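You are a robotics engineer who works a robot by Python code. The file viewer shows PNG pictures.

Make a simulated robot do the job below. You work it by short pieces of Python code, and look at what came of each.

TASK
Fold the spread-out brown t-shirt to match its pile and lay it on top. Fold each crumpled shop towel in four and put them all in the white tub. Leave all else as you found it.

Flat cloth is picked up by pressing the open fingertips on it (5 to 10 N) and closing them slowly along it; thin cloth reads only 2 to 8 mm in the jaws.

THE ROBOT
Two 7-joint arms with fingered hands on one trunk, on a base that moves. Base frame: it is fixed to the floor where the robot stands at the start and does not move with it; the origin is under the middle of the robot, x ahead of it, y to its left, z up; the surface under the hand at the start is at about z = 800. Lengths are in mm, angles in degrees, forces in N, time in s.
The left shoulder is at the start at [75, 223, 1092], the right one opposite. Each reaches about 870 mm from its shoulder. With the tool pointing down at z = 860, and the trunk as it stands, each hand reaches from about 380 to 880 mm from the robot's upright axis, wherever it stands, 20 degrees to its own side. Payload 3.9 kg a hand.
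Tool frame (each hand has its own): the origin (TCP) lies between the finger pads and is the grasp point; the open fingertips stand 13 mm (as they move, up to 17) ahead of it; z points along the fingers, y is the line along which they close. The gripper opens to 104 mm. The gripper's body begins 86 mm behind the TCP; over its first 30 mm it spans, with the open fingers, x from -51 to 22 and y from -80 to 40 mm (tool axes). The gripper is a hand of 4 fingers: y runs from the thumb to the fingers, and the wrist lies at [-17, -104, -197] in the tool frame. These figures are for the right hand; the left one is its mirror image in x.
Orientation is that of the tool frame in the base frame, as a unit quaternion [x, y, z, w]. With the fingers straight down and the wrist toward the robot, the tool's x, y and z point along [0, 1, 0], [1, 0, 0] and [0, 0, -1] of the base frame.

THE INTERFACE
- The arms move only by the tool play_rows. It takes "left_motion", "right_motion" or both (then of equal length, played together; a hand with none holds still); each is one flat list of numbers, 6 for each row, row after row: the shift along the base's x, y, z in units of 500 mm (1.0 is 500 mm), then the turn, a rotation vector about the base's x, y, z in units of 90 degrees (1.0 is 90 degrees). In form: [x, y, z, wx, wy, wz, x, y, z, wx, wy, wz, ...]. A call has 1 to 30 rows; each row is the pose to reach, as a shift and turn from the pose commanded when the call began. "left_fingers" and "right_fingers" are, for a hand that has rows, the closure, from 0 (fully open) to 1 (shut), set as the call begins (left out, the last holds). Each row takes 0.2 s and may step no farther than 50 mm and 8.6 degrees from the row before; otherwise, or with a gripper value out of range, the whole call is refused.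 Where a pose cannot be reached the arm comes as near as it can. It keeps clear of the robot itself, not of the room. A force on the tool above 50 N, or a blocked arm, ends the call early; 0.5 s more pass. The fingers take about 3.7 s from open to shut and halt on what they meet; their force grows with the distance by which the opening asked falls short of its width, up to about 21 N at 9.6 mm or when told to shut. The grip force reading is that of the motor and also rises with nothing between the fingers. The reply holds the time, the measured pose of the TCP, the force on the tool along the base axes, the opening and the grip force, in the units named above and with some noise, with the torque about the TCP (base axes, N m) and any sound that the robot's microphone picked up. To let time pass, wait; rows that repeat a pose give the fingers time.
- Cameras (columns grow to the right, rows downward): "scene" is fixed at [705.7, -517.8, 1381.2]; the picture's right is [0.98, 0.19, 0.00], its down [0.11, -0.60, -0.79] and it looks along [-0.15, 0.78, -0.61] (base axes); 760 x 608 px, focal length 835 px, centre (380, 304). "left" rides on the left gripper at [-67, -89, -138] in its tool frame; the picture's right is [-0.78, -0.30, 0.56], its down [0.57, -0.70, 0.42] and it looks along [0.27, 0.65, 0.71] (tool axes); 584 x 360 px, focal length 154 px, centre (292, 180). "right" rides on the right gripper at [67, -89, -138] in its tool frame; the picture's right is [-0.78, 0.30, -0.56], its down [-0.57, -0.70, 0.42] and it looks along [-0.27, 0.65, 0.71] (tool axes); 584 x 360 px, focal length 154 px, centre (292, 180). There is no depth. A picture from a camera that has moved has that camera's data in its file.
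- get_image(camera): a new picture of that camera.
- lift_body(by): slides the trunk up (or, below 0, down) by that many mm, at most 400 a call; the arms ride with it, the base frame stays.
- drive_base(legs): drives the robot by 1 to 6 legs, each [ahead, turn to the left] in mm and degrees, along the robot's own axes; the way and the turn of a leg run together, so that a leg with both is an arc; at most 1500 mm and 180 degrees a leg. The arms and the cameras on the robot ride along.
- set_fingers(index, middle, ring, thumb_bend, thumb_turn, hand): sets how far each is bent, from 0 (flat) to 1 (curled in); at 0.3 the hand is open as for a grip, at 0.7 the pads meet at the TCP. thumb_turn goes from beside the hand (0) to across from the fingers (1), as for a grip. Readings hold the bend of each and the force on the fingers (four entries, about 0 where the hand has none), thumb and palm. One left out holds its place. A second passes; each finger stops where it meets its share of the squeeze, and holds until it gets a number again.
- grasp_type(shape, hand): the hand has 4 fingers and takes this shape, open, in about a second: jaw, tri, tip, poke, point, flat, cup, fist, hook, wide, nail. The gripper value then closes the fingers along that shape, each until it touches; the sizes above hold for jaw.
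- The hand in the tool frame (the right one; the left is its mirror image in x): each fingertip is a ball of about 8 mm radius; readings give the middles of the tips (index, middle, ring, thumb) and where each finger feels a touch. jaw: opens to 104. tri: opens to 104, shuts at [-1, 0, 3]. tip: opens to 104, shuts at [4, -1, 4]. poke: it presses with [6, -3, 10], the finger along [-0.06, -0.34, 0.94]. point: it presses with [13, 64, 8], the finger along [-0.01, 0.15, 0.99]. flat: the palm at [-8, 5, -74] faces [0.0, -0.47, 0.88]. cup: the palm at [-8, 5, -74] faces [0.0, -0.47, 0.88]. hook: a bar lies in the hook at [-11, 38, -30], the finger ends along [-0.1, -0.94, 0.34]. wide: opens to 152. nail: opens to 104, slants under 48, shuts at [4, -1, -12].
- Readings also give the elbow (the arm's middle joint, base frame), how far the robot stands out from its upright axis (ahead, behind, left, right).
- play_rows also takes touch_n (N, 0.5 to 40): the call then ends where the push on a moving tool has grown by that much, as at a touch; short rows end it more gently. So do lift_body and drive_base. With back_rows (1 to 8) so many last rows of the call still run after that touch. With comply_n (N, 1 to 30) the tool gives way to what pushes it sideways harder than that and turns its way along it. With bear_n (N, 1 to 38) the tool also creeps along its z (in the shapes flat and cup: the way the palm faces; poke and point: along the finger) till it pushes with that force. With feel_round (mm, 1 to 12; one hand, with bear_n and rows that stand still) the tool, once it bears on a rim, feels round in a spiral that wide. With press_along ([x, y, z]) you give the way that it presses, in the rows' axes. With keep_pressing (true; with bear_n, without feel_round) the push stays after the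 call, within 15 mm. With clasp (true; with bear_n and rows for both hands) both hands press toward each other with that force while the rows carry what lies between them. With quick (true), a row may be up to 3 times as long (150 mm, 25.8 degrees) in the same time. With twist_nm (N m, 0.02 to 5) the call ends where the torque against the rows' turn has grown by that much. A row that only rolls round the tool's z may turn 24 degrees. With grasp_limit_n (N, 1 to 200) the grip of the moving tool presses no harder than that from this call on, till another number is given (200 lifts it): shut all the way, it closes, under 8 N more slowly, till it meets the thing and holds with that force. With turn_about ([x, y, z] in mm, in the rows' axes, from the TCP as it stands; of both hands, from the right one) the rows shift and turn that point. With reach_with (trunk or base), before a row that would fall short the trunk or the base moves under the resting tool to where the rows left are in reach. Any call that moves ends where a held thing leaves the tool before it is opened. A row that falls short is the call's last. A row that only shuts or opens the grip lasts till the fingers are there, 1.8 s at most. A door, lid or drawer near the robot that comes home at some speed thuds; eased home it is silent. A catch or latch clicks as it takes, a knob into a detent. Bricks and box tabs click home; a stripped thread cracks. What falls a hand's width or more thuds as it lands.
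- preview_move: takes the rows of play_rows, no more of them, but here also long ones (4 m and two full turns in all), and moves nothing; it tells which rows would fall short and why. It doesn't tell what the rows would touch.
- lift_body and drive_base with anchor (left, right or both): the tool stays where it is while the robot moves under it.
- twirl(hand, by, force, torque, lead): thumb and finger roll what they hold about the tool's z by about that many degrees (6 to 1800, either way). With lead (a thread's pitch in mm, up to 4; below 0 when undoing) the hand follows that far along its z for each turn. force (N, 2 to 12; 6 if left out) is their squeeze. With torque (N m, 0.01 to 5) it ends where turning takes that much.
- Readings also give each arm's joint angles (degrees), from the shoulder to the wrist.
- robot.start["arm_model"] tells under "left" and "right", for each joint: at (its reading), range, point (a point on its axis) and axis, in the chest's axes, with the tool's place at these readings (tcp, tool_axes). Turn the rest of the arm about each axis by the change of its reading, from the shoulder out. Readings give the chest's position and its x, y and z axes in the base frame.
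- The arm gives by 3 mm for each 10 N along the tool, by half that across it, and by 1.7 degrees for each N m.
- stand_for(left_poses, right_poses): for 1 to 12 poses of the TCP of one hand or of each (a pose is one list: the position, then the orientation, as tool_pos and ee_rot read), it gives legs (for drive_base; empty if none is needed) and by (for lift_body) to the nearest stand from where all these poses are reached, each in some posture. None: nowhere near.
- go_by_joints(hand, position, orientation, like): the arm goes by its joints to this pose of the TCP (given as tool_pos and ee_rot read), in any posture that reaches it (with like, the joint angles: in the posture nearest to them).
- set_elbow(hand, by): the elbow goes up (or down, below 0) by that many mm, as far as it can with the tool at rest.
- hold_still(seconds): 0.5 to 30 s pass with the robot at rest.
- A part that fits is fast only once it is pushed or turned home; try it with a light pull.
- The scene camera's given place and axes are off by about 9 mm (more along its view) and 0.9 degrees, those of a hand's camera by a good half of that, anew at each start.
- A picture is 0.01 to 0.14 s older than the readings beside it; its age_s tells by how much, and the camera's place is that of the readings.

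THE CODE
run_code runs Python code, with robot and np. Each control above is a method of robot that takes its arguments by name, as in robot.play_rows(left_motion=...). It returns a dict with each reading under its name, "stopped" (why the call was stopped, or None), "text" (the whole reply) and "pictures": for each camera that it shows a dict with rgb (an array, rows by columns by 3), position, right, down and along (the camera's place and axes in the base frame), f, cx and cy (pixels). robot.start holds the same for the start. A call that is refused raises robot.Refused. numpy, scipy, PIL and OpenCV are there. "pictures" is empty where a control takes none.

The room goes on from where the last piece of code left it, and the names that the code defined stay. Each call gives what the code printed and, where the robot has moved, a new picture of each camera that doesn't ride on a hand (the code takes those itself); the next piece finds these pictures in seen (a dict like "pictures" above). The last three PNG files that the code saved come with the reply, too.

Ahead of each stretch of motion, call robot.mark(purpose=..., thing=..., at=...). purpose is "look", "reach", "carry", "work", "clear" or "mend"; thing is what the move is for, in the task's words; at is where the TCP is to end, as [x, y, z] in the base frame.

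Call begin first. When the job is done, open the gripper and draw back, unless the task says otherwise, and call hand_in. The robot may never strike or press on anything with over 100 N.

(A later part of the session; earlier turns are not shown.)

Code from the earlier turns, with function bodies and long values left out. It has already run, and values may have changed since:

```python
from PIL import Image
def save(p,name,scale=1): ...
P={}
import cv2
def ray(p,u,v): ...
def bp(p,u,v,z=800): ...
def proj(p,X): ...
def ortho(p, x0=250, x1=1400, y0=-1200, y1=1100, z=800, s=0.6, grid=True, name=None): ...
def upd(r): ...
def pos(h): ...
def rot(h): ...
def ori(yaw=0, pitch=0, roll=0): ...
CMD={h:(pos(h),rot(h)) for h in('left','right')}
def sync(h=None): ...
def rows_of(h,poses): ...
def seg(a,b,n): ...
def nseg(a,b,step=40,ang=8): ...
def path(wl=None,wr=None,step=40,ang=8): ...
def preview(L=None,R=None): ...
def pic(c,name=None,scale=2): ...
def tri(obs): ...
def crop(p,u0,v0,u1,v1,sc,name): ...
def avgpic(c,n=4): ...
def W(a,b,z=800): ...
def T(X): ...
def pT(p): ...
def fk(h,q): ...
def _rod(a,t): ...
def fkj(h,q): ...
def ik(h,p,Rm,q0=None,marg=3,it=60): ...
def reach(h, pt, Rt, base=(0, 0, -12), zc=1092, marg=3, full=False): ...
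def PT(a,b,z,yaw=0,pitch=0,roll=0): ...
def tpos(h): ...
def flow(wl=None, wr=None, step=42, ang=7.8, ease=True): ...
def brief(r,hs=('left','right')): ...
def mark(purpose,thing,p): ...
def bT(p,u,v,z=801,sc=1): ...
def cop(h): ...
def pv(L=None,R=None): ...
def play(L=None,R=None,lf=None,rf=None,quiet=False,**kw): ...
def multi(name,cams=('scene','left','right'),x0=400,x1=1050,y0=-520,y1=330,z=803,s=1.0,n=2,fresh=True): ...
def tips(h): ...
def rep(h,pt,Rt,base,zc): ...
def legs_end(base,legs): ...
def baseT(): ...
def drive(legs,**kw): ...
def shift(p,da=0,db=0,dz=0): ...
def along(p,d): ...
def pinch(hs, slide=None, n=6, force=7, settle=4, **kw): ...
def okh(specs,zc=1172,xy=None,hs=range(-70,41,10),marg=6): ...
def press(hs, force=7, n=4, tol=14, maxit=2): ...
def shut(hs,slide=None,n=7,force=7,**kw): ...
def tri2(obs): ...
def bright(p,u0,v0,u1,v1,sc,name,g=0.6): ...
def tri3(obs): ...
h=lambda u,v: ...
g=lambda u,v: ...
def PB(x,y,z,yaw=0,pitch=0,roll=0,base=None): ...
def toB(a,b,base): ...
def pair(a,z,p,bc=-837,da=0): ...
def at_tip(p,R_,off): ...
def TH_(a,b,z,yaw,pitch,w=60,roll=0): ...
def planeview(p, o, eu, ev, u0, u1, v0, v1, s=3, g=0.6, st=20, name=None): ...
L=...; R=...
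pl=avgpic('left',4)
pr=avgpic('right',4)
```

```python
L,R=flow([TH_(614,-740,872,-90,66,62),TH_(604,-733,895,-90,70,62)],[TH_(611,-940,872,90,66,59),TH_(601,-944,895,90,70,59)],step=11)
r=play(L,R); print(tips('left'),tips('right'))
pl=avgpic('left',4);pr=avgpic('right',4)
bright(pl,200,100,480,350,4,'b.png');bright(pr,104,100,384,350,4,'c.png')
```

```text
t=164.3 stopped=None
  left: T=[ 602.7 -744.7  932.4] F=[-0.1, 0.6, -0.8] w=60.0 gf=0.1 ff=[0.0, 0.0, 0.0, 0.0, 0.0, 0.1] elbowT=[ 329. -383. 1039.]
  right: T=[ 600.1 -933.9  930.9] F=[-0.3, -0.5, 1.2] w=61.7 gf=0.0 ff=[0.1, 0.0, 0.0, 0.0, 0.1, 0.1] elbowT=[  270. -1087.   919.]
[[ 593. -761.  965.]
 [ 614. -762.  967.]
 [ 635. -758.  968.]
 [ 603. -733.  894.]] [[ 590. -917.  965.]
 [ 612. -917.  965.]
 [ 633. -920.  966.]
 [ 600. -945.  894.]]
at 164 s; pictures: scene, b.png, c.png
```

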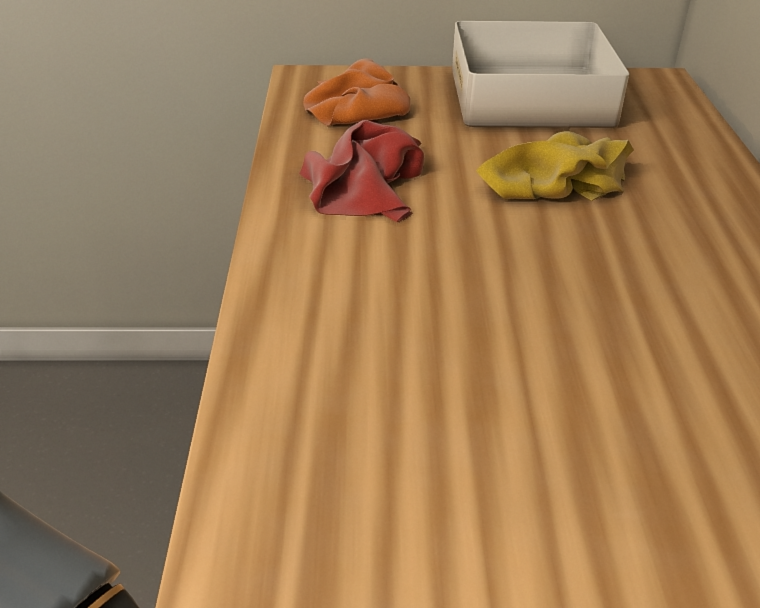

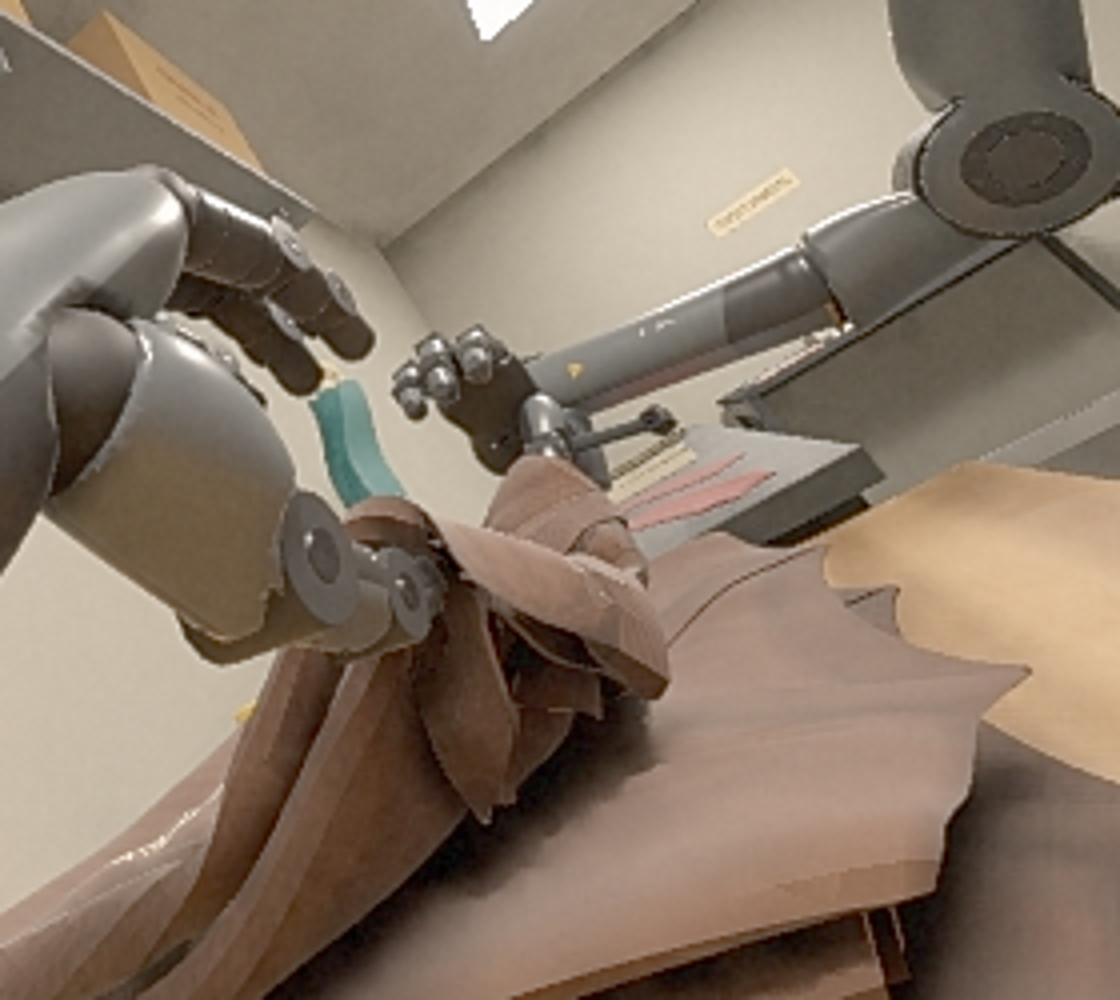

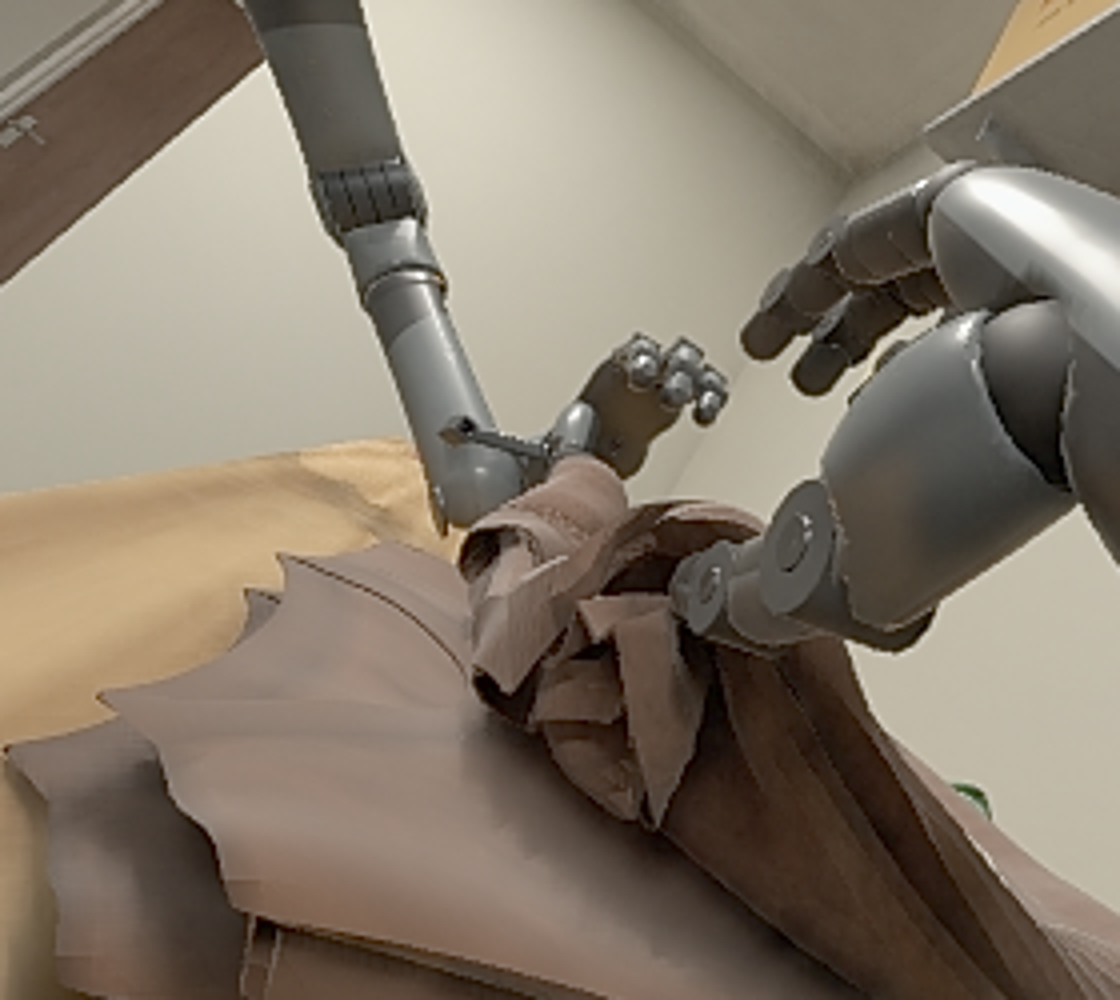

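```python
gl=TH_(604,-740,893,-90,70,6); gr=TH_(601,-937,893,90,70,6)
L=seg(CMD['left'],gl,10)+[gl]*2; R=seg(CMD['right'],gr,10)+[gr]*2
r=play(L,R,lf=1,rf=1); print(tips('left'),tips('right'))
pl=avgpic('left',4);pr=avgpic('right',4)
bright(pl,200,100,480,350,4,'b.png');bright(pr,104,100,384,350,4,'c.png')
```

```text
t=167.3 stopped=None
  left: T=[ 603.  -742.3  903.7] F=[0.0, 0.3, -0.3] w=0.0 gf=20.8 ff=[0.0, 0.0, 0.0, 0.1, 0.0, 0.0] elbowT=[ 331. -395. 1027.]
  right: T=[ 599.9 -935.5  904.2] F=[0.0, -0.3, 1.7] w=0.0 gf=0.0 ff=[0.1, 0.0, 0.0, 0.1, 0.0, 0.0] elbowT=[  273. -1085.   920.]
[[ 596. -747.  906.]
 [ 615. -747.  906.]
 [ 632. -742.  904.]
 [ 603. -741.  891.]] [[ 593. -929.  912.]
 [ 611. -929.  905.]
 [ 628. -936.  904.]
 [ 601. -936.  891.]]
at 168 s; pictures: scene, b.png, c.png
```

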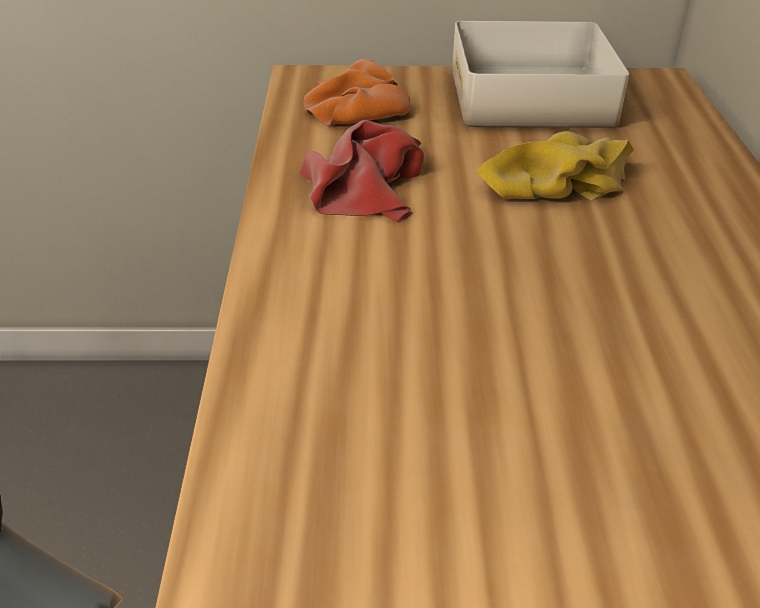

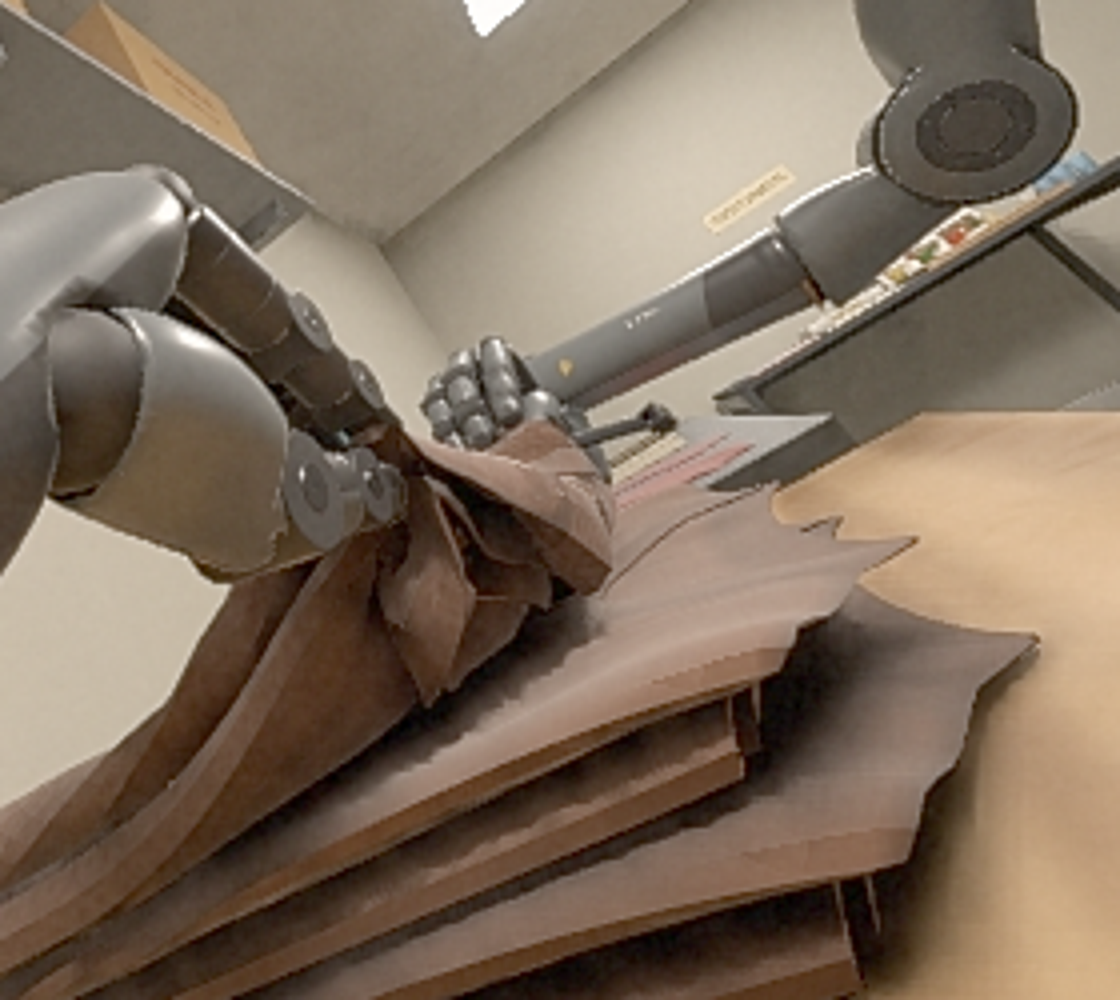

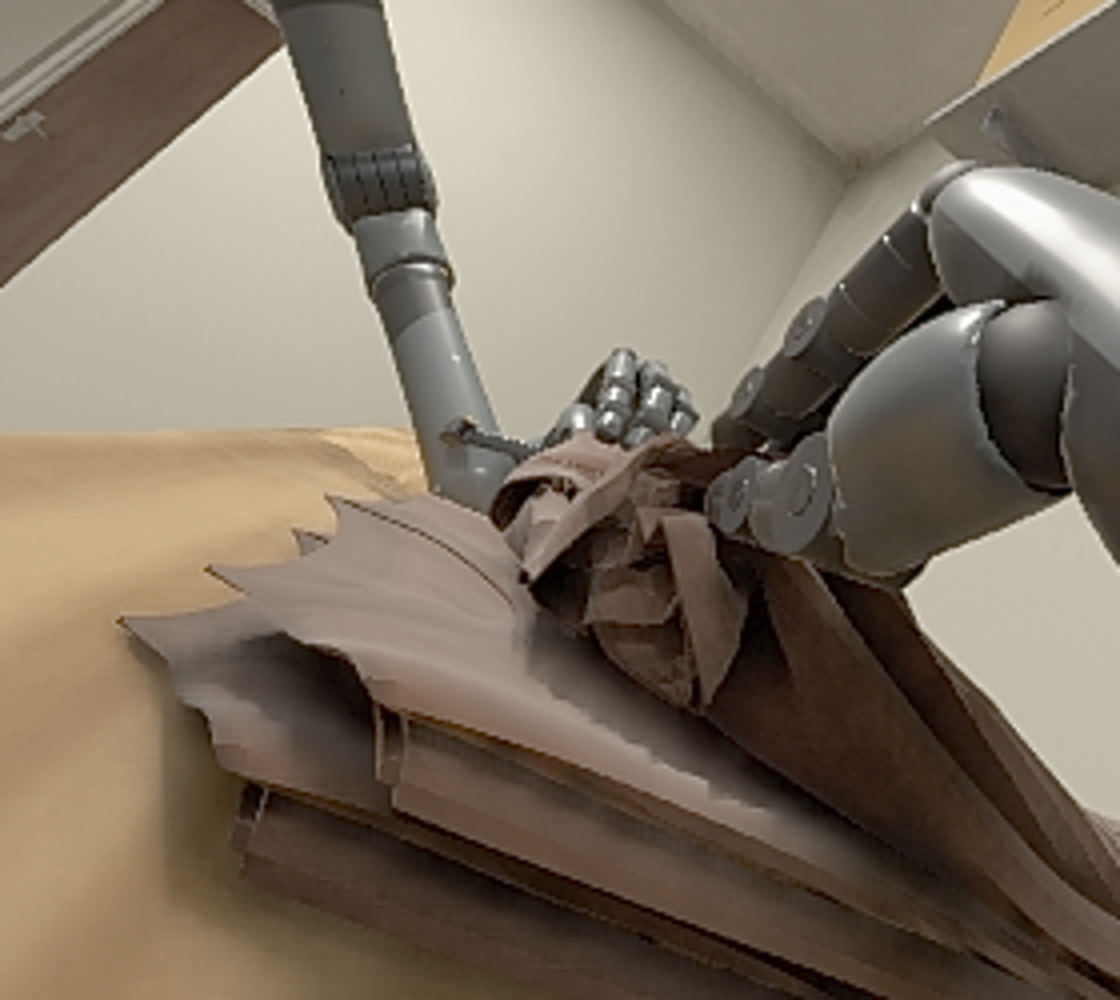

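```python
L,R=flow([PT(608,-716,918,-90,70)],[PT(606,-958,918,90,70)],step=8)
r=play(L,R); print(tips('left'),tips('right'))
pl=avgpic('left',4);pr=avgpic('right',4)
bright(pl,200,100,480,350,4,'b.png');bright(pr,104,100,384,350,4,'c.png')
```

```text
t=169.3 stopped=None
  left: T=[ 607.  -716.   918.3] F=[0.1, 0.1, -0.4] w=0.0 gf=21.0 ff=[0.1, 0.0, 0.1, 0.1, 0.0, 0.1] elbowT=[ 328. -383. 1041.]
  right: T=[ 604.9 -958.7  917.9] F=[-0.1, 0.0, 1.2] w=0.0 gf=21.3 ff=[0.1, 0.0, 0.1, 0.0, 0.0, 0.1] elbowT=[  280. -1096.   928.]
[[ 601. -722.  921.]
 [ 619. -721.  920.]
 [ 636. -716.  919.]
 [ 607. -715.  906.]] [[ 598. -956.  917.]
 [ 615. -953.  919.]
 [ 633. -959.  918.]
 [ 606. -960.  903.]]
at 170 s; pictures: scene, b.png, c.png
```

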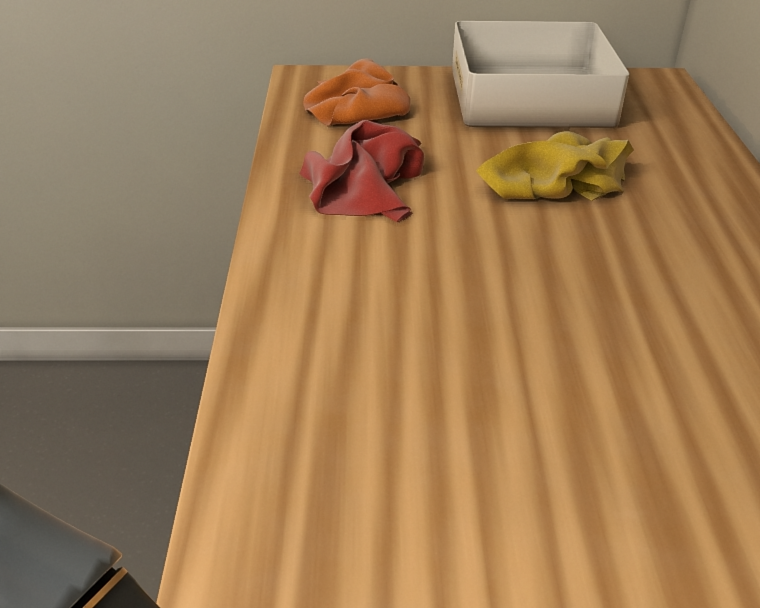

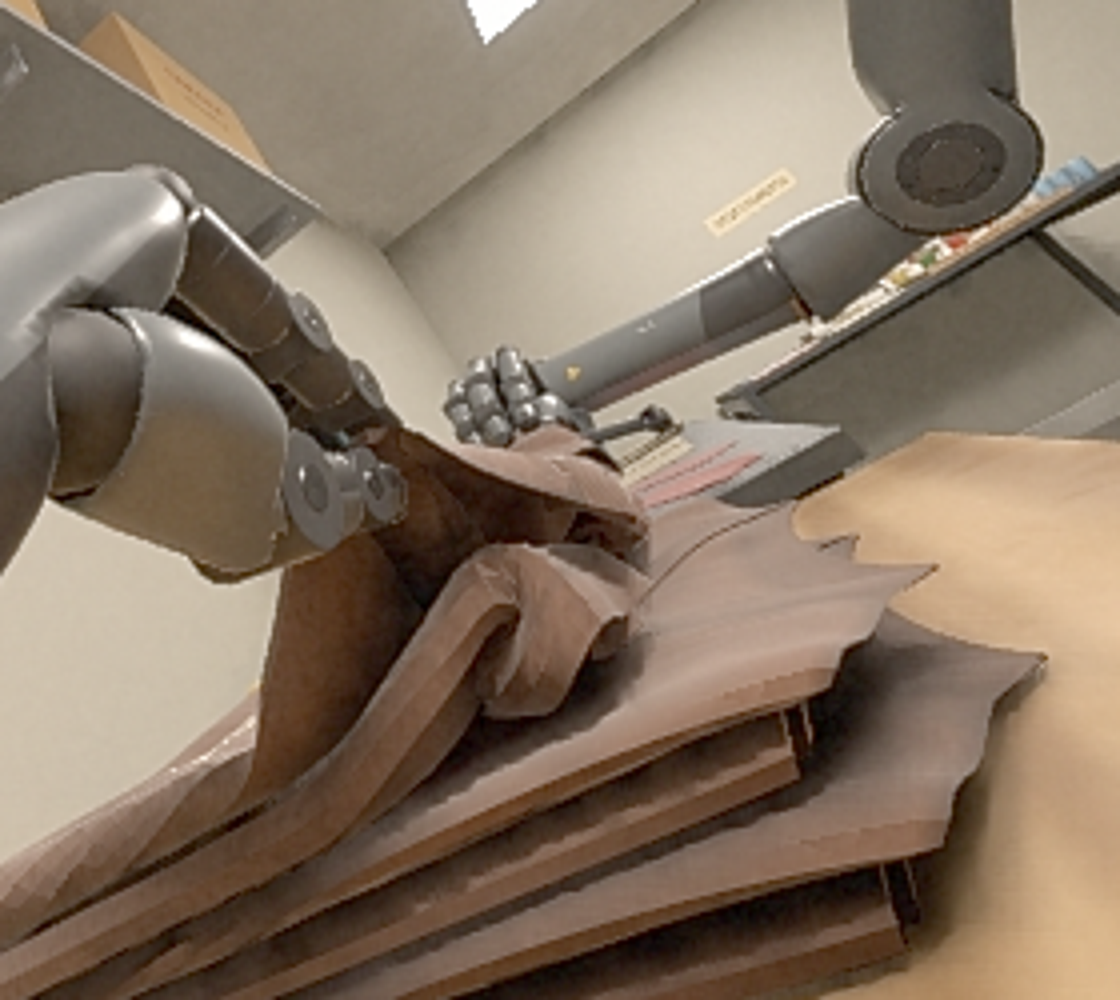

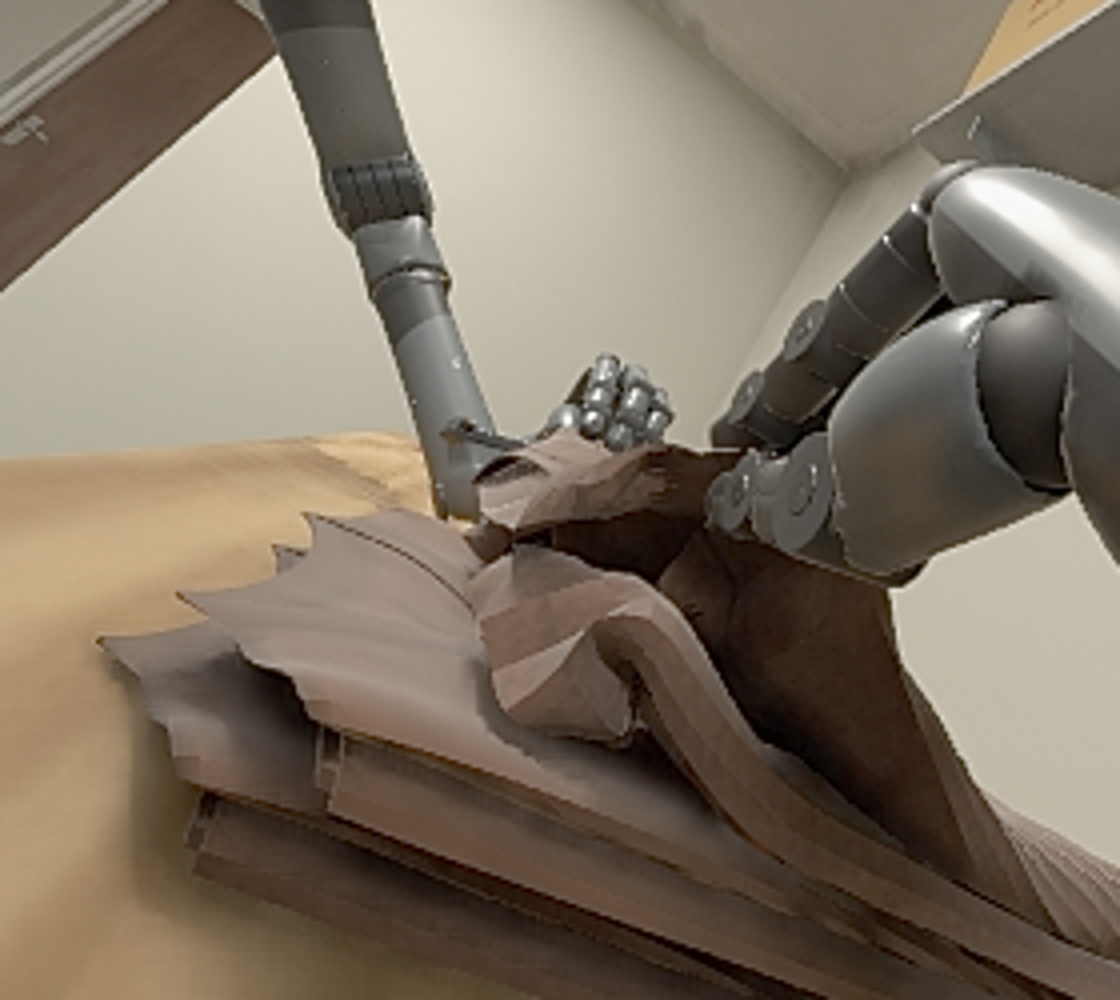

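```python
Image.fromarray(np.vstack([planeview(pl,(0,-708,0),(1,0,0),(0,0,1),510,760,810,930,4.5),planeview(pr,(0,-966,0),(1,0,0),(0,0,1),510,760,810,930,4.5)])).save('a.png')
save(pl,'b.png',2);save(pr,'c.png',2)
```

```text
at 170 s; pictures: a.png, b.png, c.png
```

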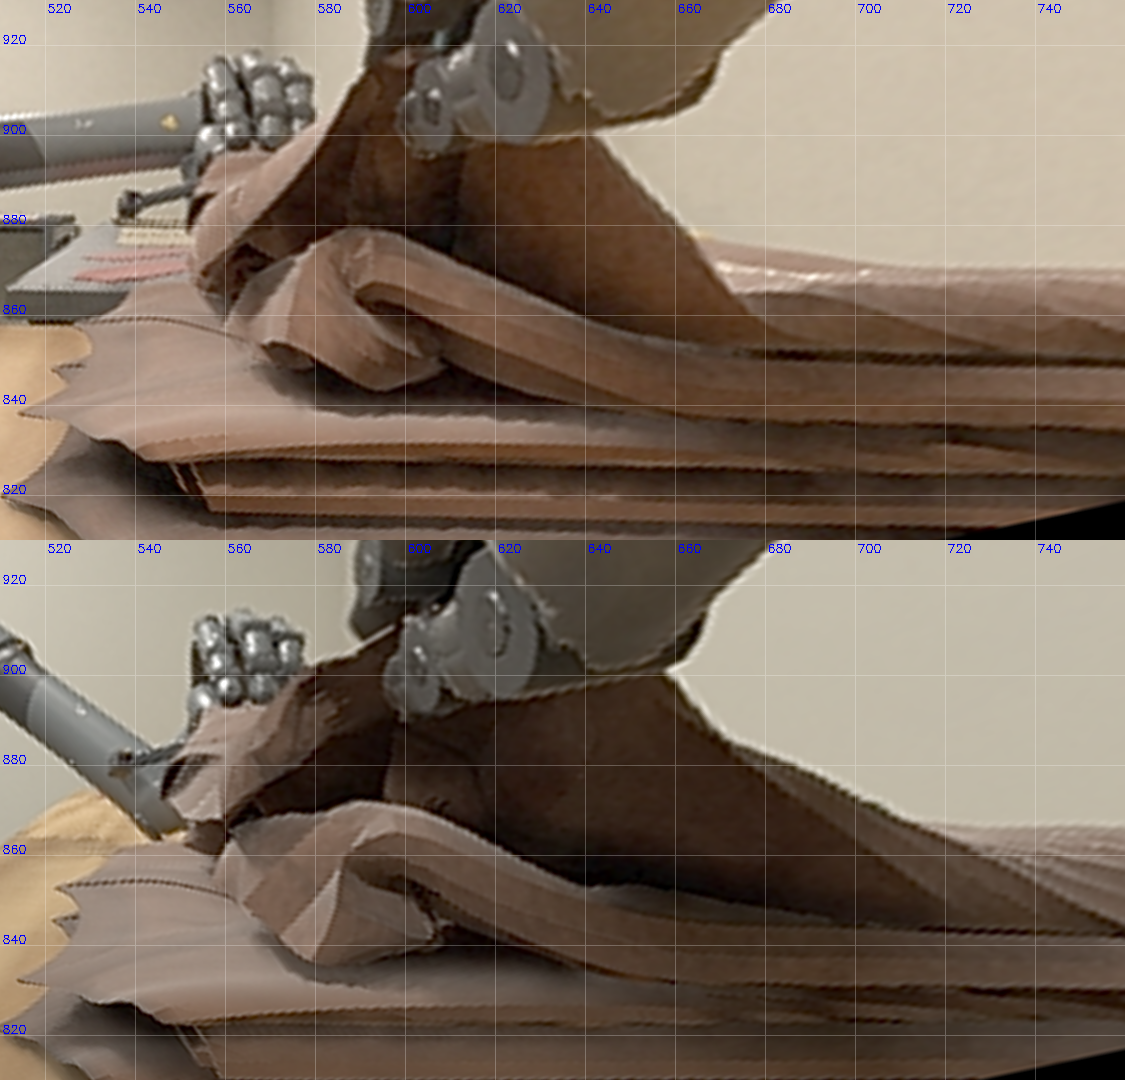

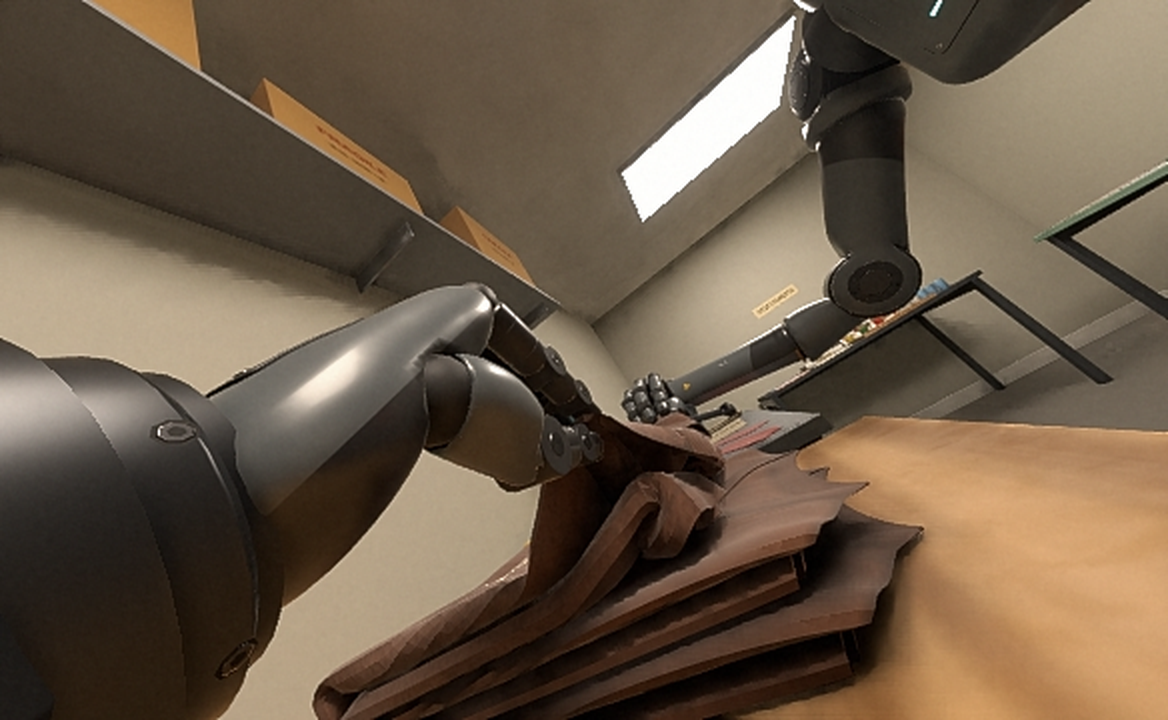

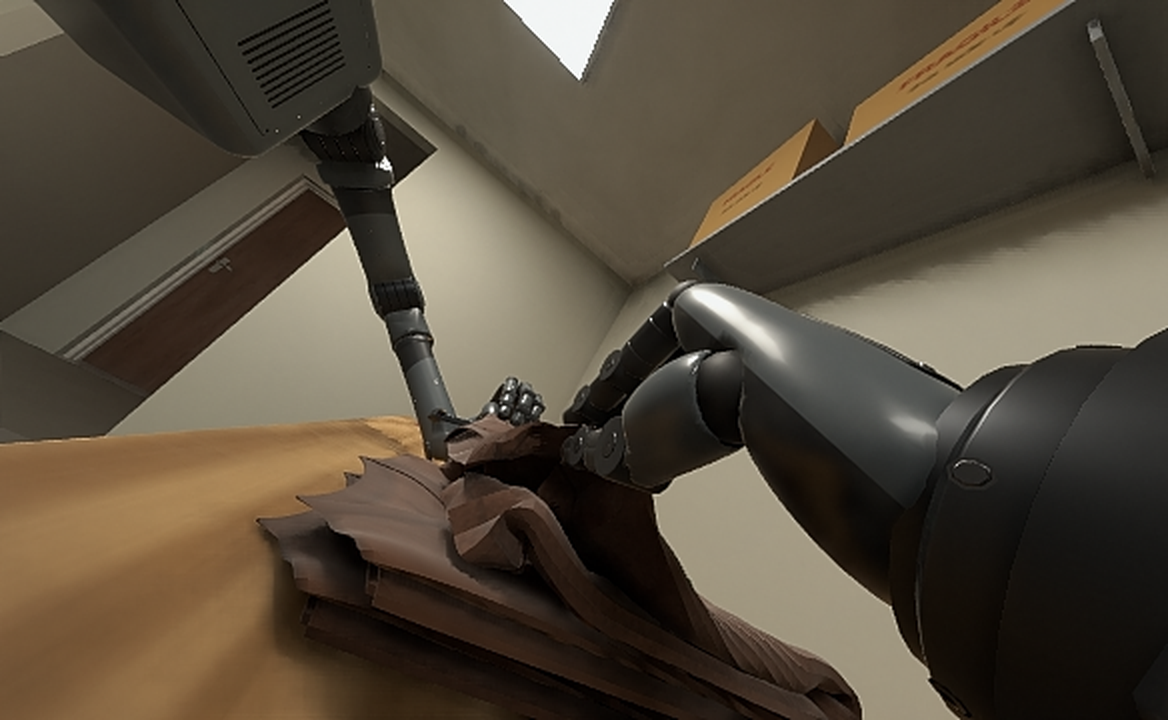

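```python
wl=[TH_(655,-724,900,-90,52,10),TH_(676,-728,858,-90,40,10)]
wr=[TH_(655,-950,900,90,52,10),TH_(676,-946,856,90,40,10)]
L,R=flow(wl,wr,step=18,ang=7)
if pv(L,R):
    r=play(L,R); print(tips('left'),tips('right'))
    r=play([CMD['left']]*4,[CMD['right']]*4,bear_n=3.5,press_along=[0,0,-1]); print(tips('left'),tips('right'))
    L=seg(CMD['left'],shift(CMD['left'],65),7); R=seg(CMD['right'],shift(CMD['right'],65),7)
    r=play(L,R,bear_n=3.5,press_along=[0,0,-1])
    save(avgpic('left',3),'b.png',2);save(avgpic('right',3),'c.png',2)
```

```text
every row is in reach
t=175.3 stopped=None
  left: T=[ 674.2 -736.8  869.6] F=[-0.5, 0.3, 2.1] w=0.0 gf=21.2 ff=[0.1, 0.0, 0.0, 0.0, 0.0, 0.0] elbowT=[ 387. -421. 1083.]
  right: T=[ 674.2 -938.   869. ] F=[-1.5, -0.5, 6.4] w=0.0 gf=21.0 ff=[0.0, 0.1, 0.0, 0.0, 0.0, 0.0] elbowT=[  341. -1103.   973.]
[[ 667. -742.  869.]
 [ 684. -742.  869.]
 [ 703. -737.  870.]
 [ 673. -729.  858.]] [[ 668. -932.  868.]
 [ 685. -931.  867.]
 [ 702. -938.  869.]
 [ 676. -946.  857.]]
t=176.3 stopped=None
  left: T=[ 674.7 -736.8  869. ] F=[-0.9, 0.5, 3.2] w=0.0 gf=21.3 ff=[0.0, 0.0, 0.0, 0.0, 0.0, 0.1] elbowT=[ 387. -421. 1082.]
  right: T=[ 674.5 -937.8  870. ] F=[-1.1, -0.3, 4.8] w=0.0 gf=20.7 ff=[0.0, 0.0, 0.0, 0.0, 0.0, 0.0] elbowT=[  341. -1104.   972.]
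[[ 667. -742.  868.]
 [ 685. -742.  868.]
 [ 703. -737.  870.]
 [ 674. -730.  858.]] [[ 668. -932.  869.]
 [ 685. -931.  868.]
 [ 703. -938.  870.]
 [ 676. -946.  858.]]
t=178.2 stopped=None
  left: T=[ 736.9 -736.4  867.5] F=[-1.4, 0.0, 1.3] w=0.0 gf=21.4 ff=[0.0, 0.1, 0.0, 0.0, 0.0, 0.0] elbowT=[ 421. -540. 1057.]
  right: T=[ 733.3 -938.   870.5] F=[-1.2, 0.0, 3.6] w=0.0 gf=21.2 ff=[0.0, 0.1, 0.0, 0.0, 0.0, 0.0] elbowT=[  426. -1073.  1079.]
at 178 s; pictures: scene, b.png, c.png
```

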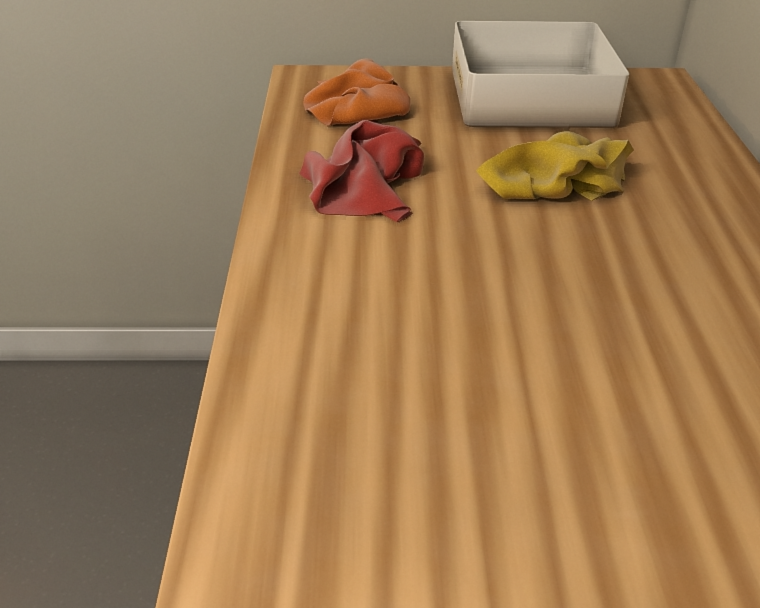

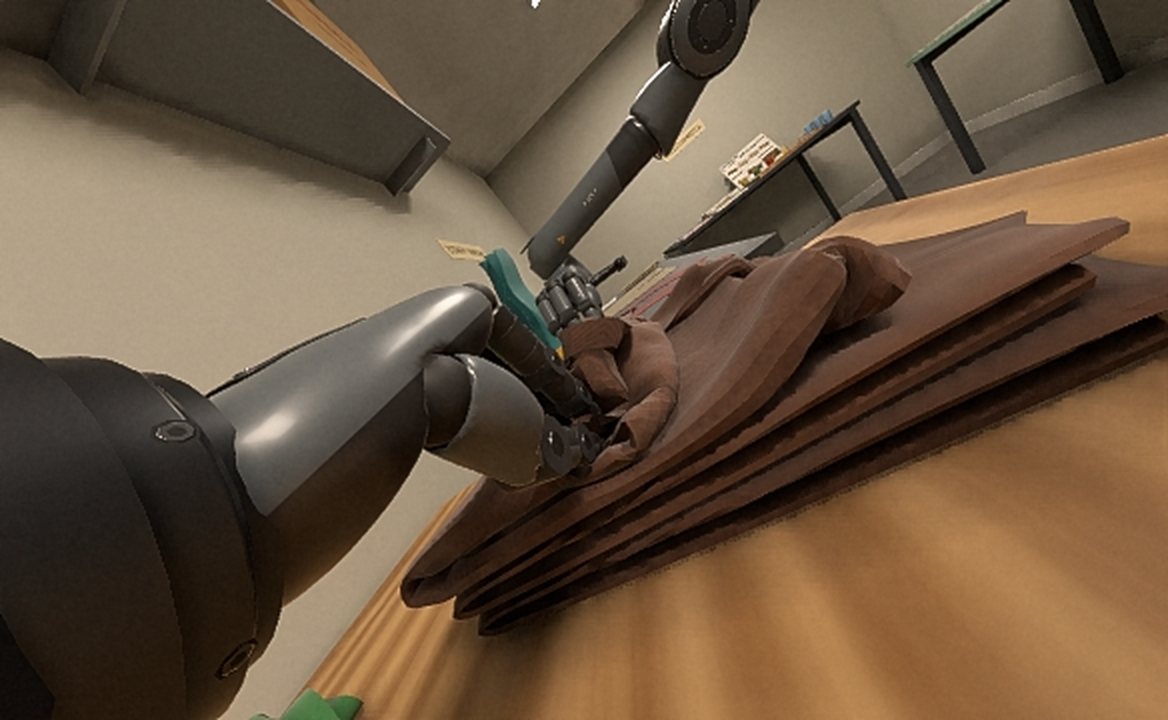

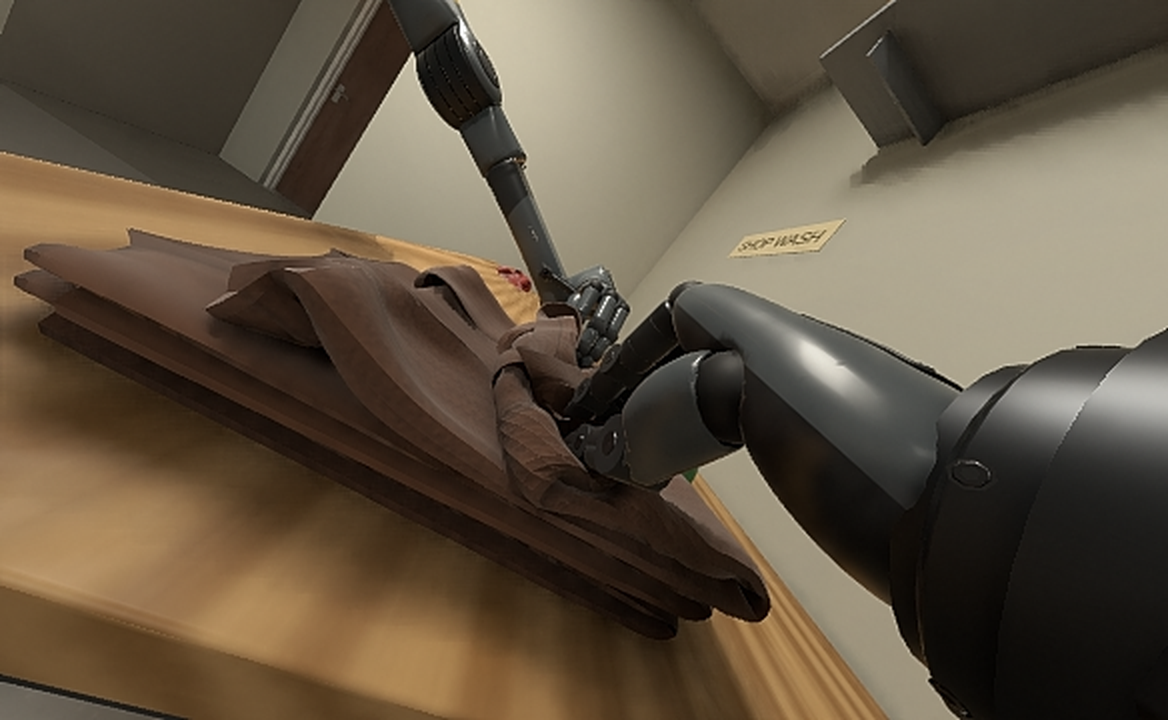

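```python
def sides(name='a.png',bl=-706,br=-968,a0=520,a1=940,s=3):
    Image.fromarray(np.vstack([planeview(P['left'],(0,bl,0),(1,0,0),(0,0,1),a0,a1,795,930,s),planeview(P['right'],(0,br,0),(1,0,0),(0,0,1),a0,a1,795,930,s)])).save(name)
sides()
bright(P['left'],290,90,500,260,5,'b.png');bright(P['right'],84,90,294,260,5,'c.png')
```

```text
at 178 s; pictures: a.png, b.png, c.png
```

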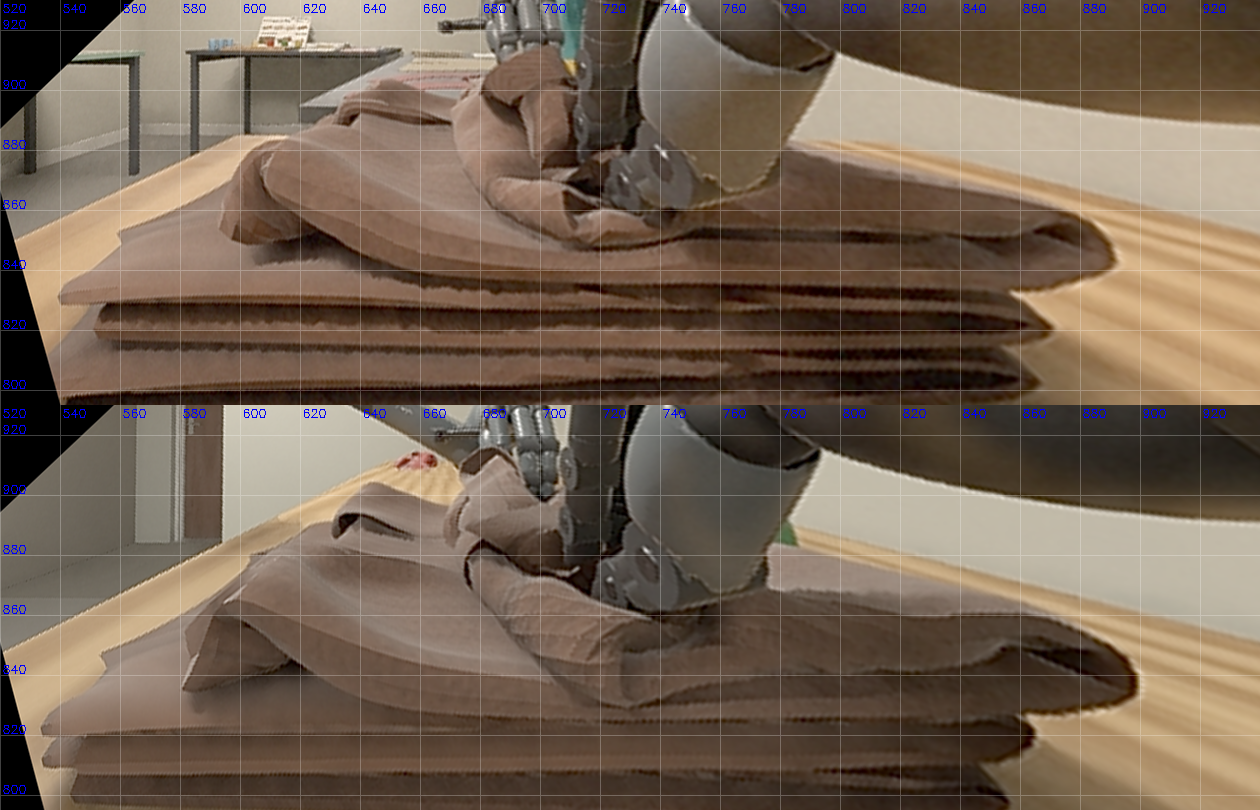

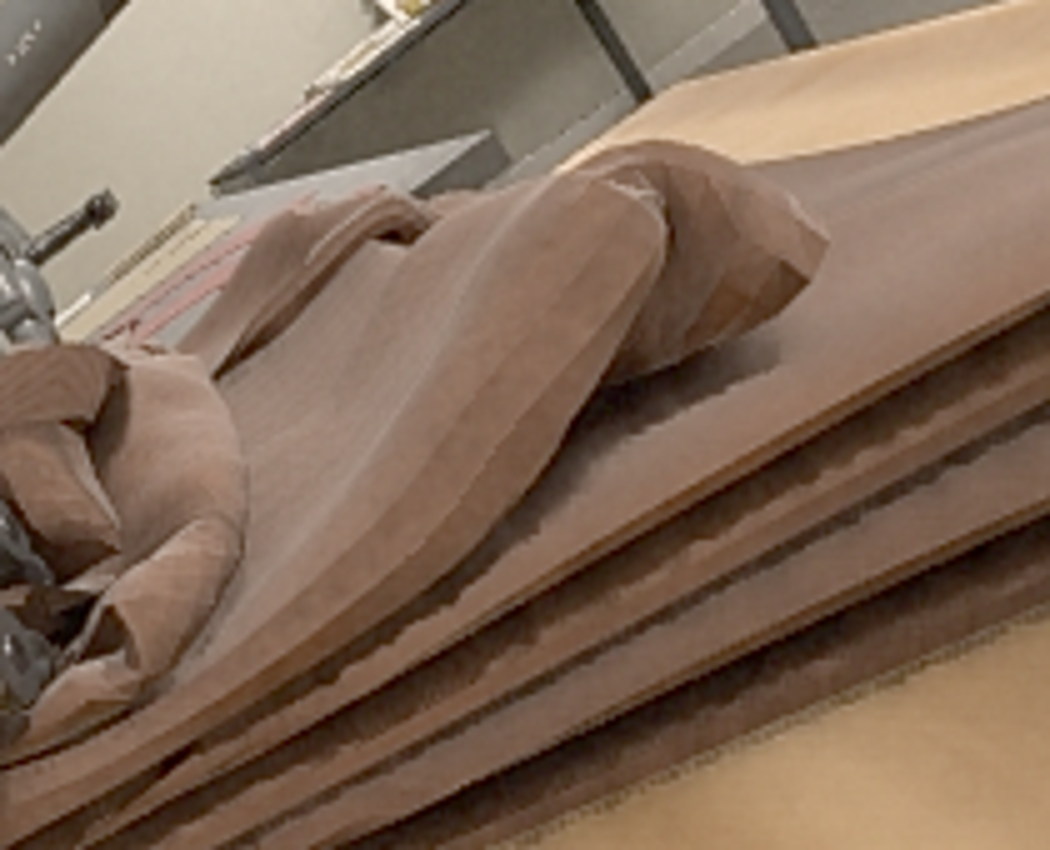

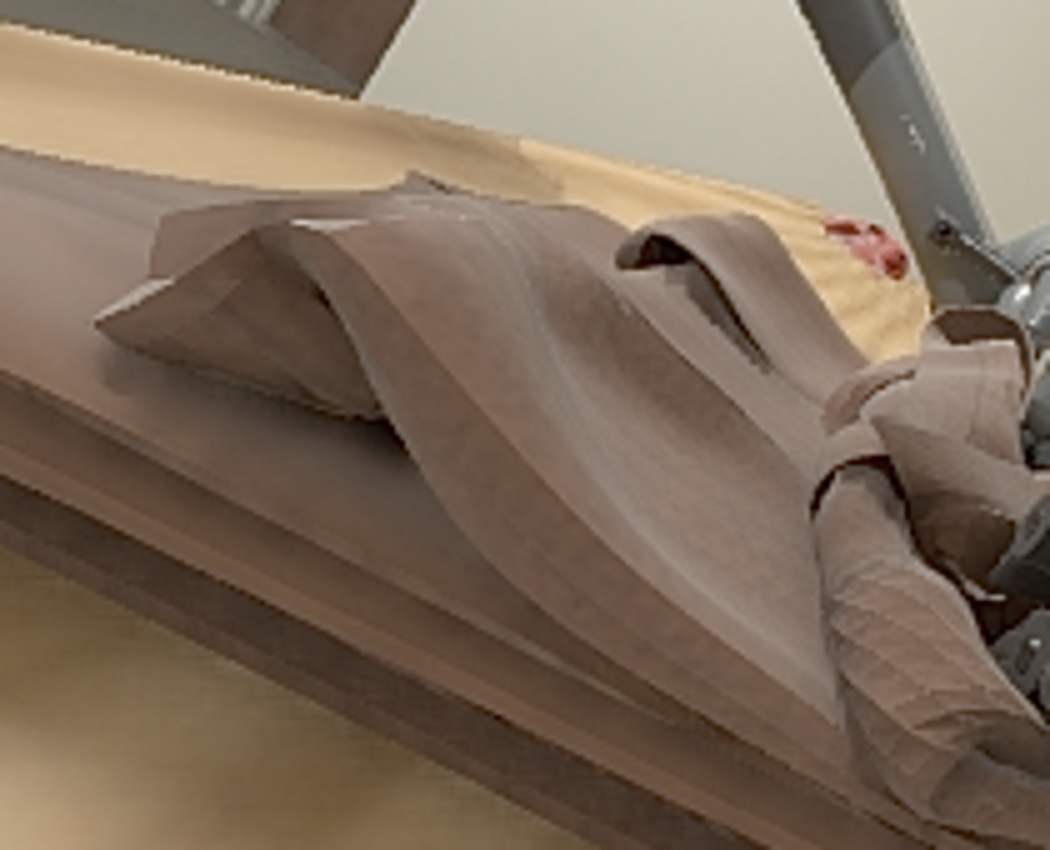

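```python
sync()
L=seg(CMD['left'],shift(CMD['left'],47,0,-2),7); R=seg(CMD['right'],shift(CMD['right'],50,0,-2),7)
if pv(L,R):
    r=play(L,R,bear_n=5,press_along=[0,0,-1])
    avgpic('left',3);avgpic('right',3); sides(a1=980)
    save(P['left'],'b.png',2);save(P['right'],'c.png',2)
```

```text
left hand would fall short: row 1, 2, 3, 4, 5, 6, 7 (row 1: the arm is stretched; short by 5.0 mm and 0.0 degrees; the last pose is in reach with the trunk moved by -150.0 mm; with reach_with the robot looks for a place from which the rows are in reach)
right hand would fall short: row 1, 2, 3, 4, 5, 6, 7 (row 1: the arm is stretched; short by 7.0 mm and 0.0 degrees; no clear posture reaches the last pose from here; it does with the base 100.0 mm ahead and 0.0 to the left and the trunk moved by -150.0; it does with the tool turned by [-17.0, -20.0, -13.0] degrees about the base axes; with reach_with the robot looks for a place from which the rows are in reach)
at 178 s; pictures: scene
```

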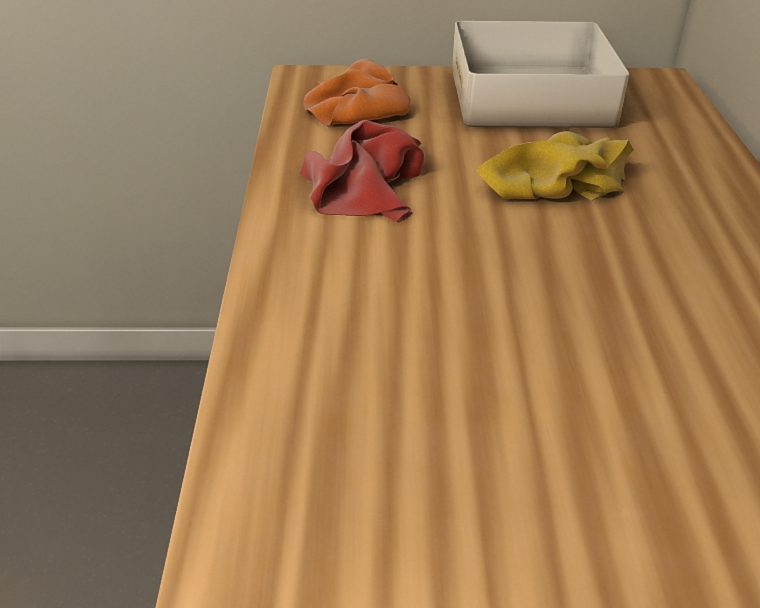

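```python
r=drive([[90,0]],anchor='both')
L=seg(CMD['left'],shift(CMD['left'],47,0,-2),7); R=seg(CMD['right'],shift(CMD['right'],50,0,-2),7)
if pv(L,R):
    r=play(L,R,bear_n=5,press_along=[0,0,-1])
    avgpic('left',3);avgpic('right',3); sides(a1=980)
    save(P['left'],'b.png',2);save(P['right'],'c.png',2)
```

```text
t=181.1 stopped=None
  left: T=[ 736.5 -736.6  866.4] F=[-0.8, 0.2, 2.2] w=0.0 gf=21.1 ff=[0.0, 0.1, 0.0, 0.0, 0.0, 0.0] elbowT=[ 426. -497. 1066.]
  right: T=[ 733.8 -938.3  870.4] F=[-0.8, -0.4, 3.7] w=0.0 gf=20.7 ff=[0.1, 0.0, 0.0, 0.0, 0.0, 0.1] elbowT=[  455. -1061.  1131.]
base [ 8.47e+01 -7.93e+02 -2.00e-01]
left hand would fall short: row 3, 4, 5, 6, 7 (row 3: the arm is stretched; short by 5.0 mm and 0.0 degrees; the last pose is in reach with the trunk moved by -100.0 mm; with reach_with the robot looks for a place from which the rows are in reach)
right hand would fall short: row 2, 3, 4, 5, 6, 7 (row 2: the arm is stretched; short by 5.0 mm and 0.0 degrees; the last pose is in reach with the trunk moved by -200.0 mm; with reach_with the robot looks for a place from which the rows are in reach)
at 181 s; pictures: scene
```

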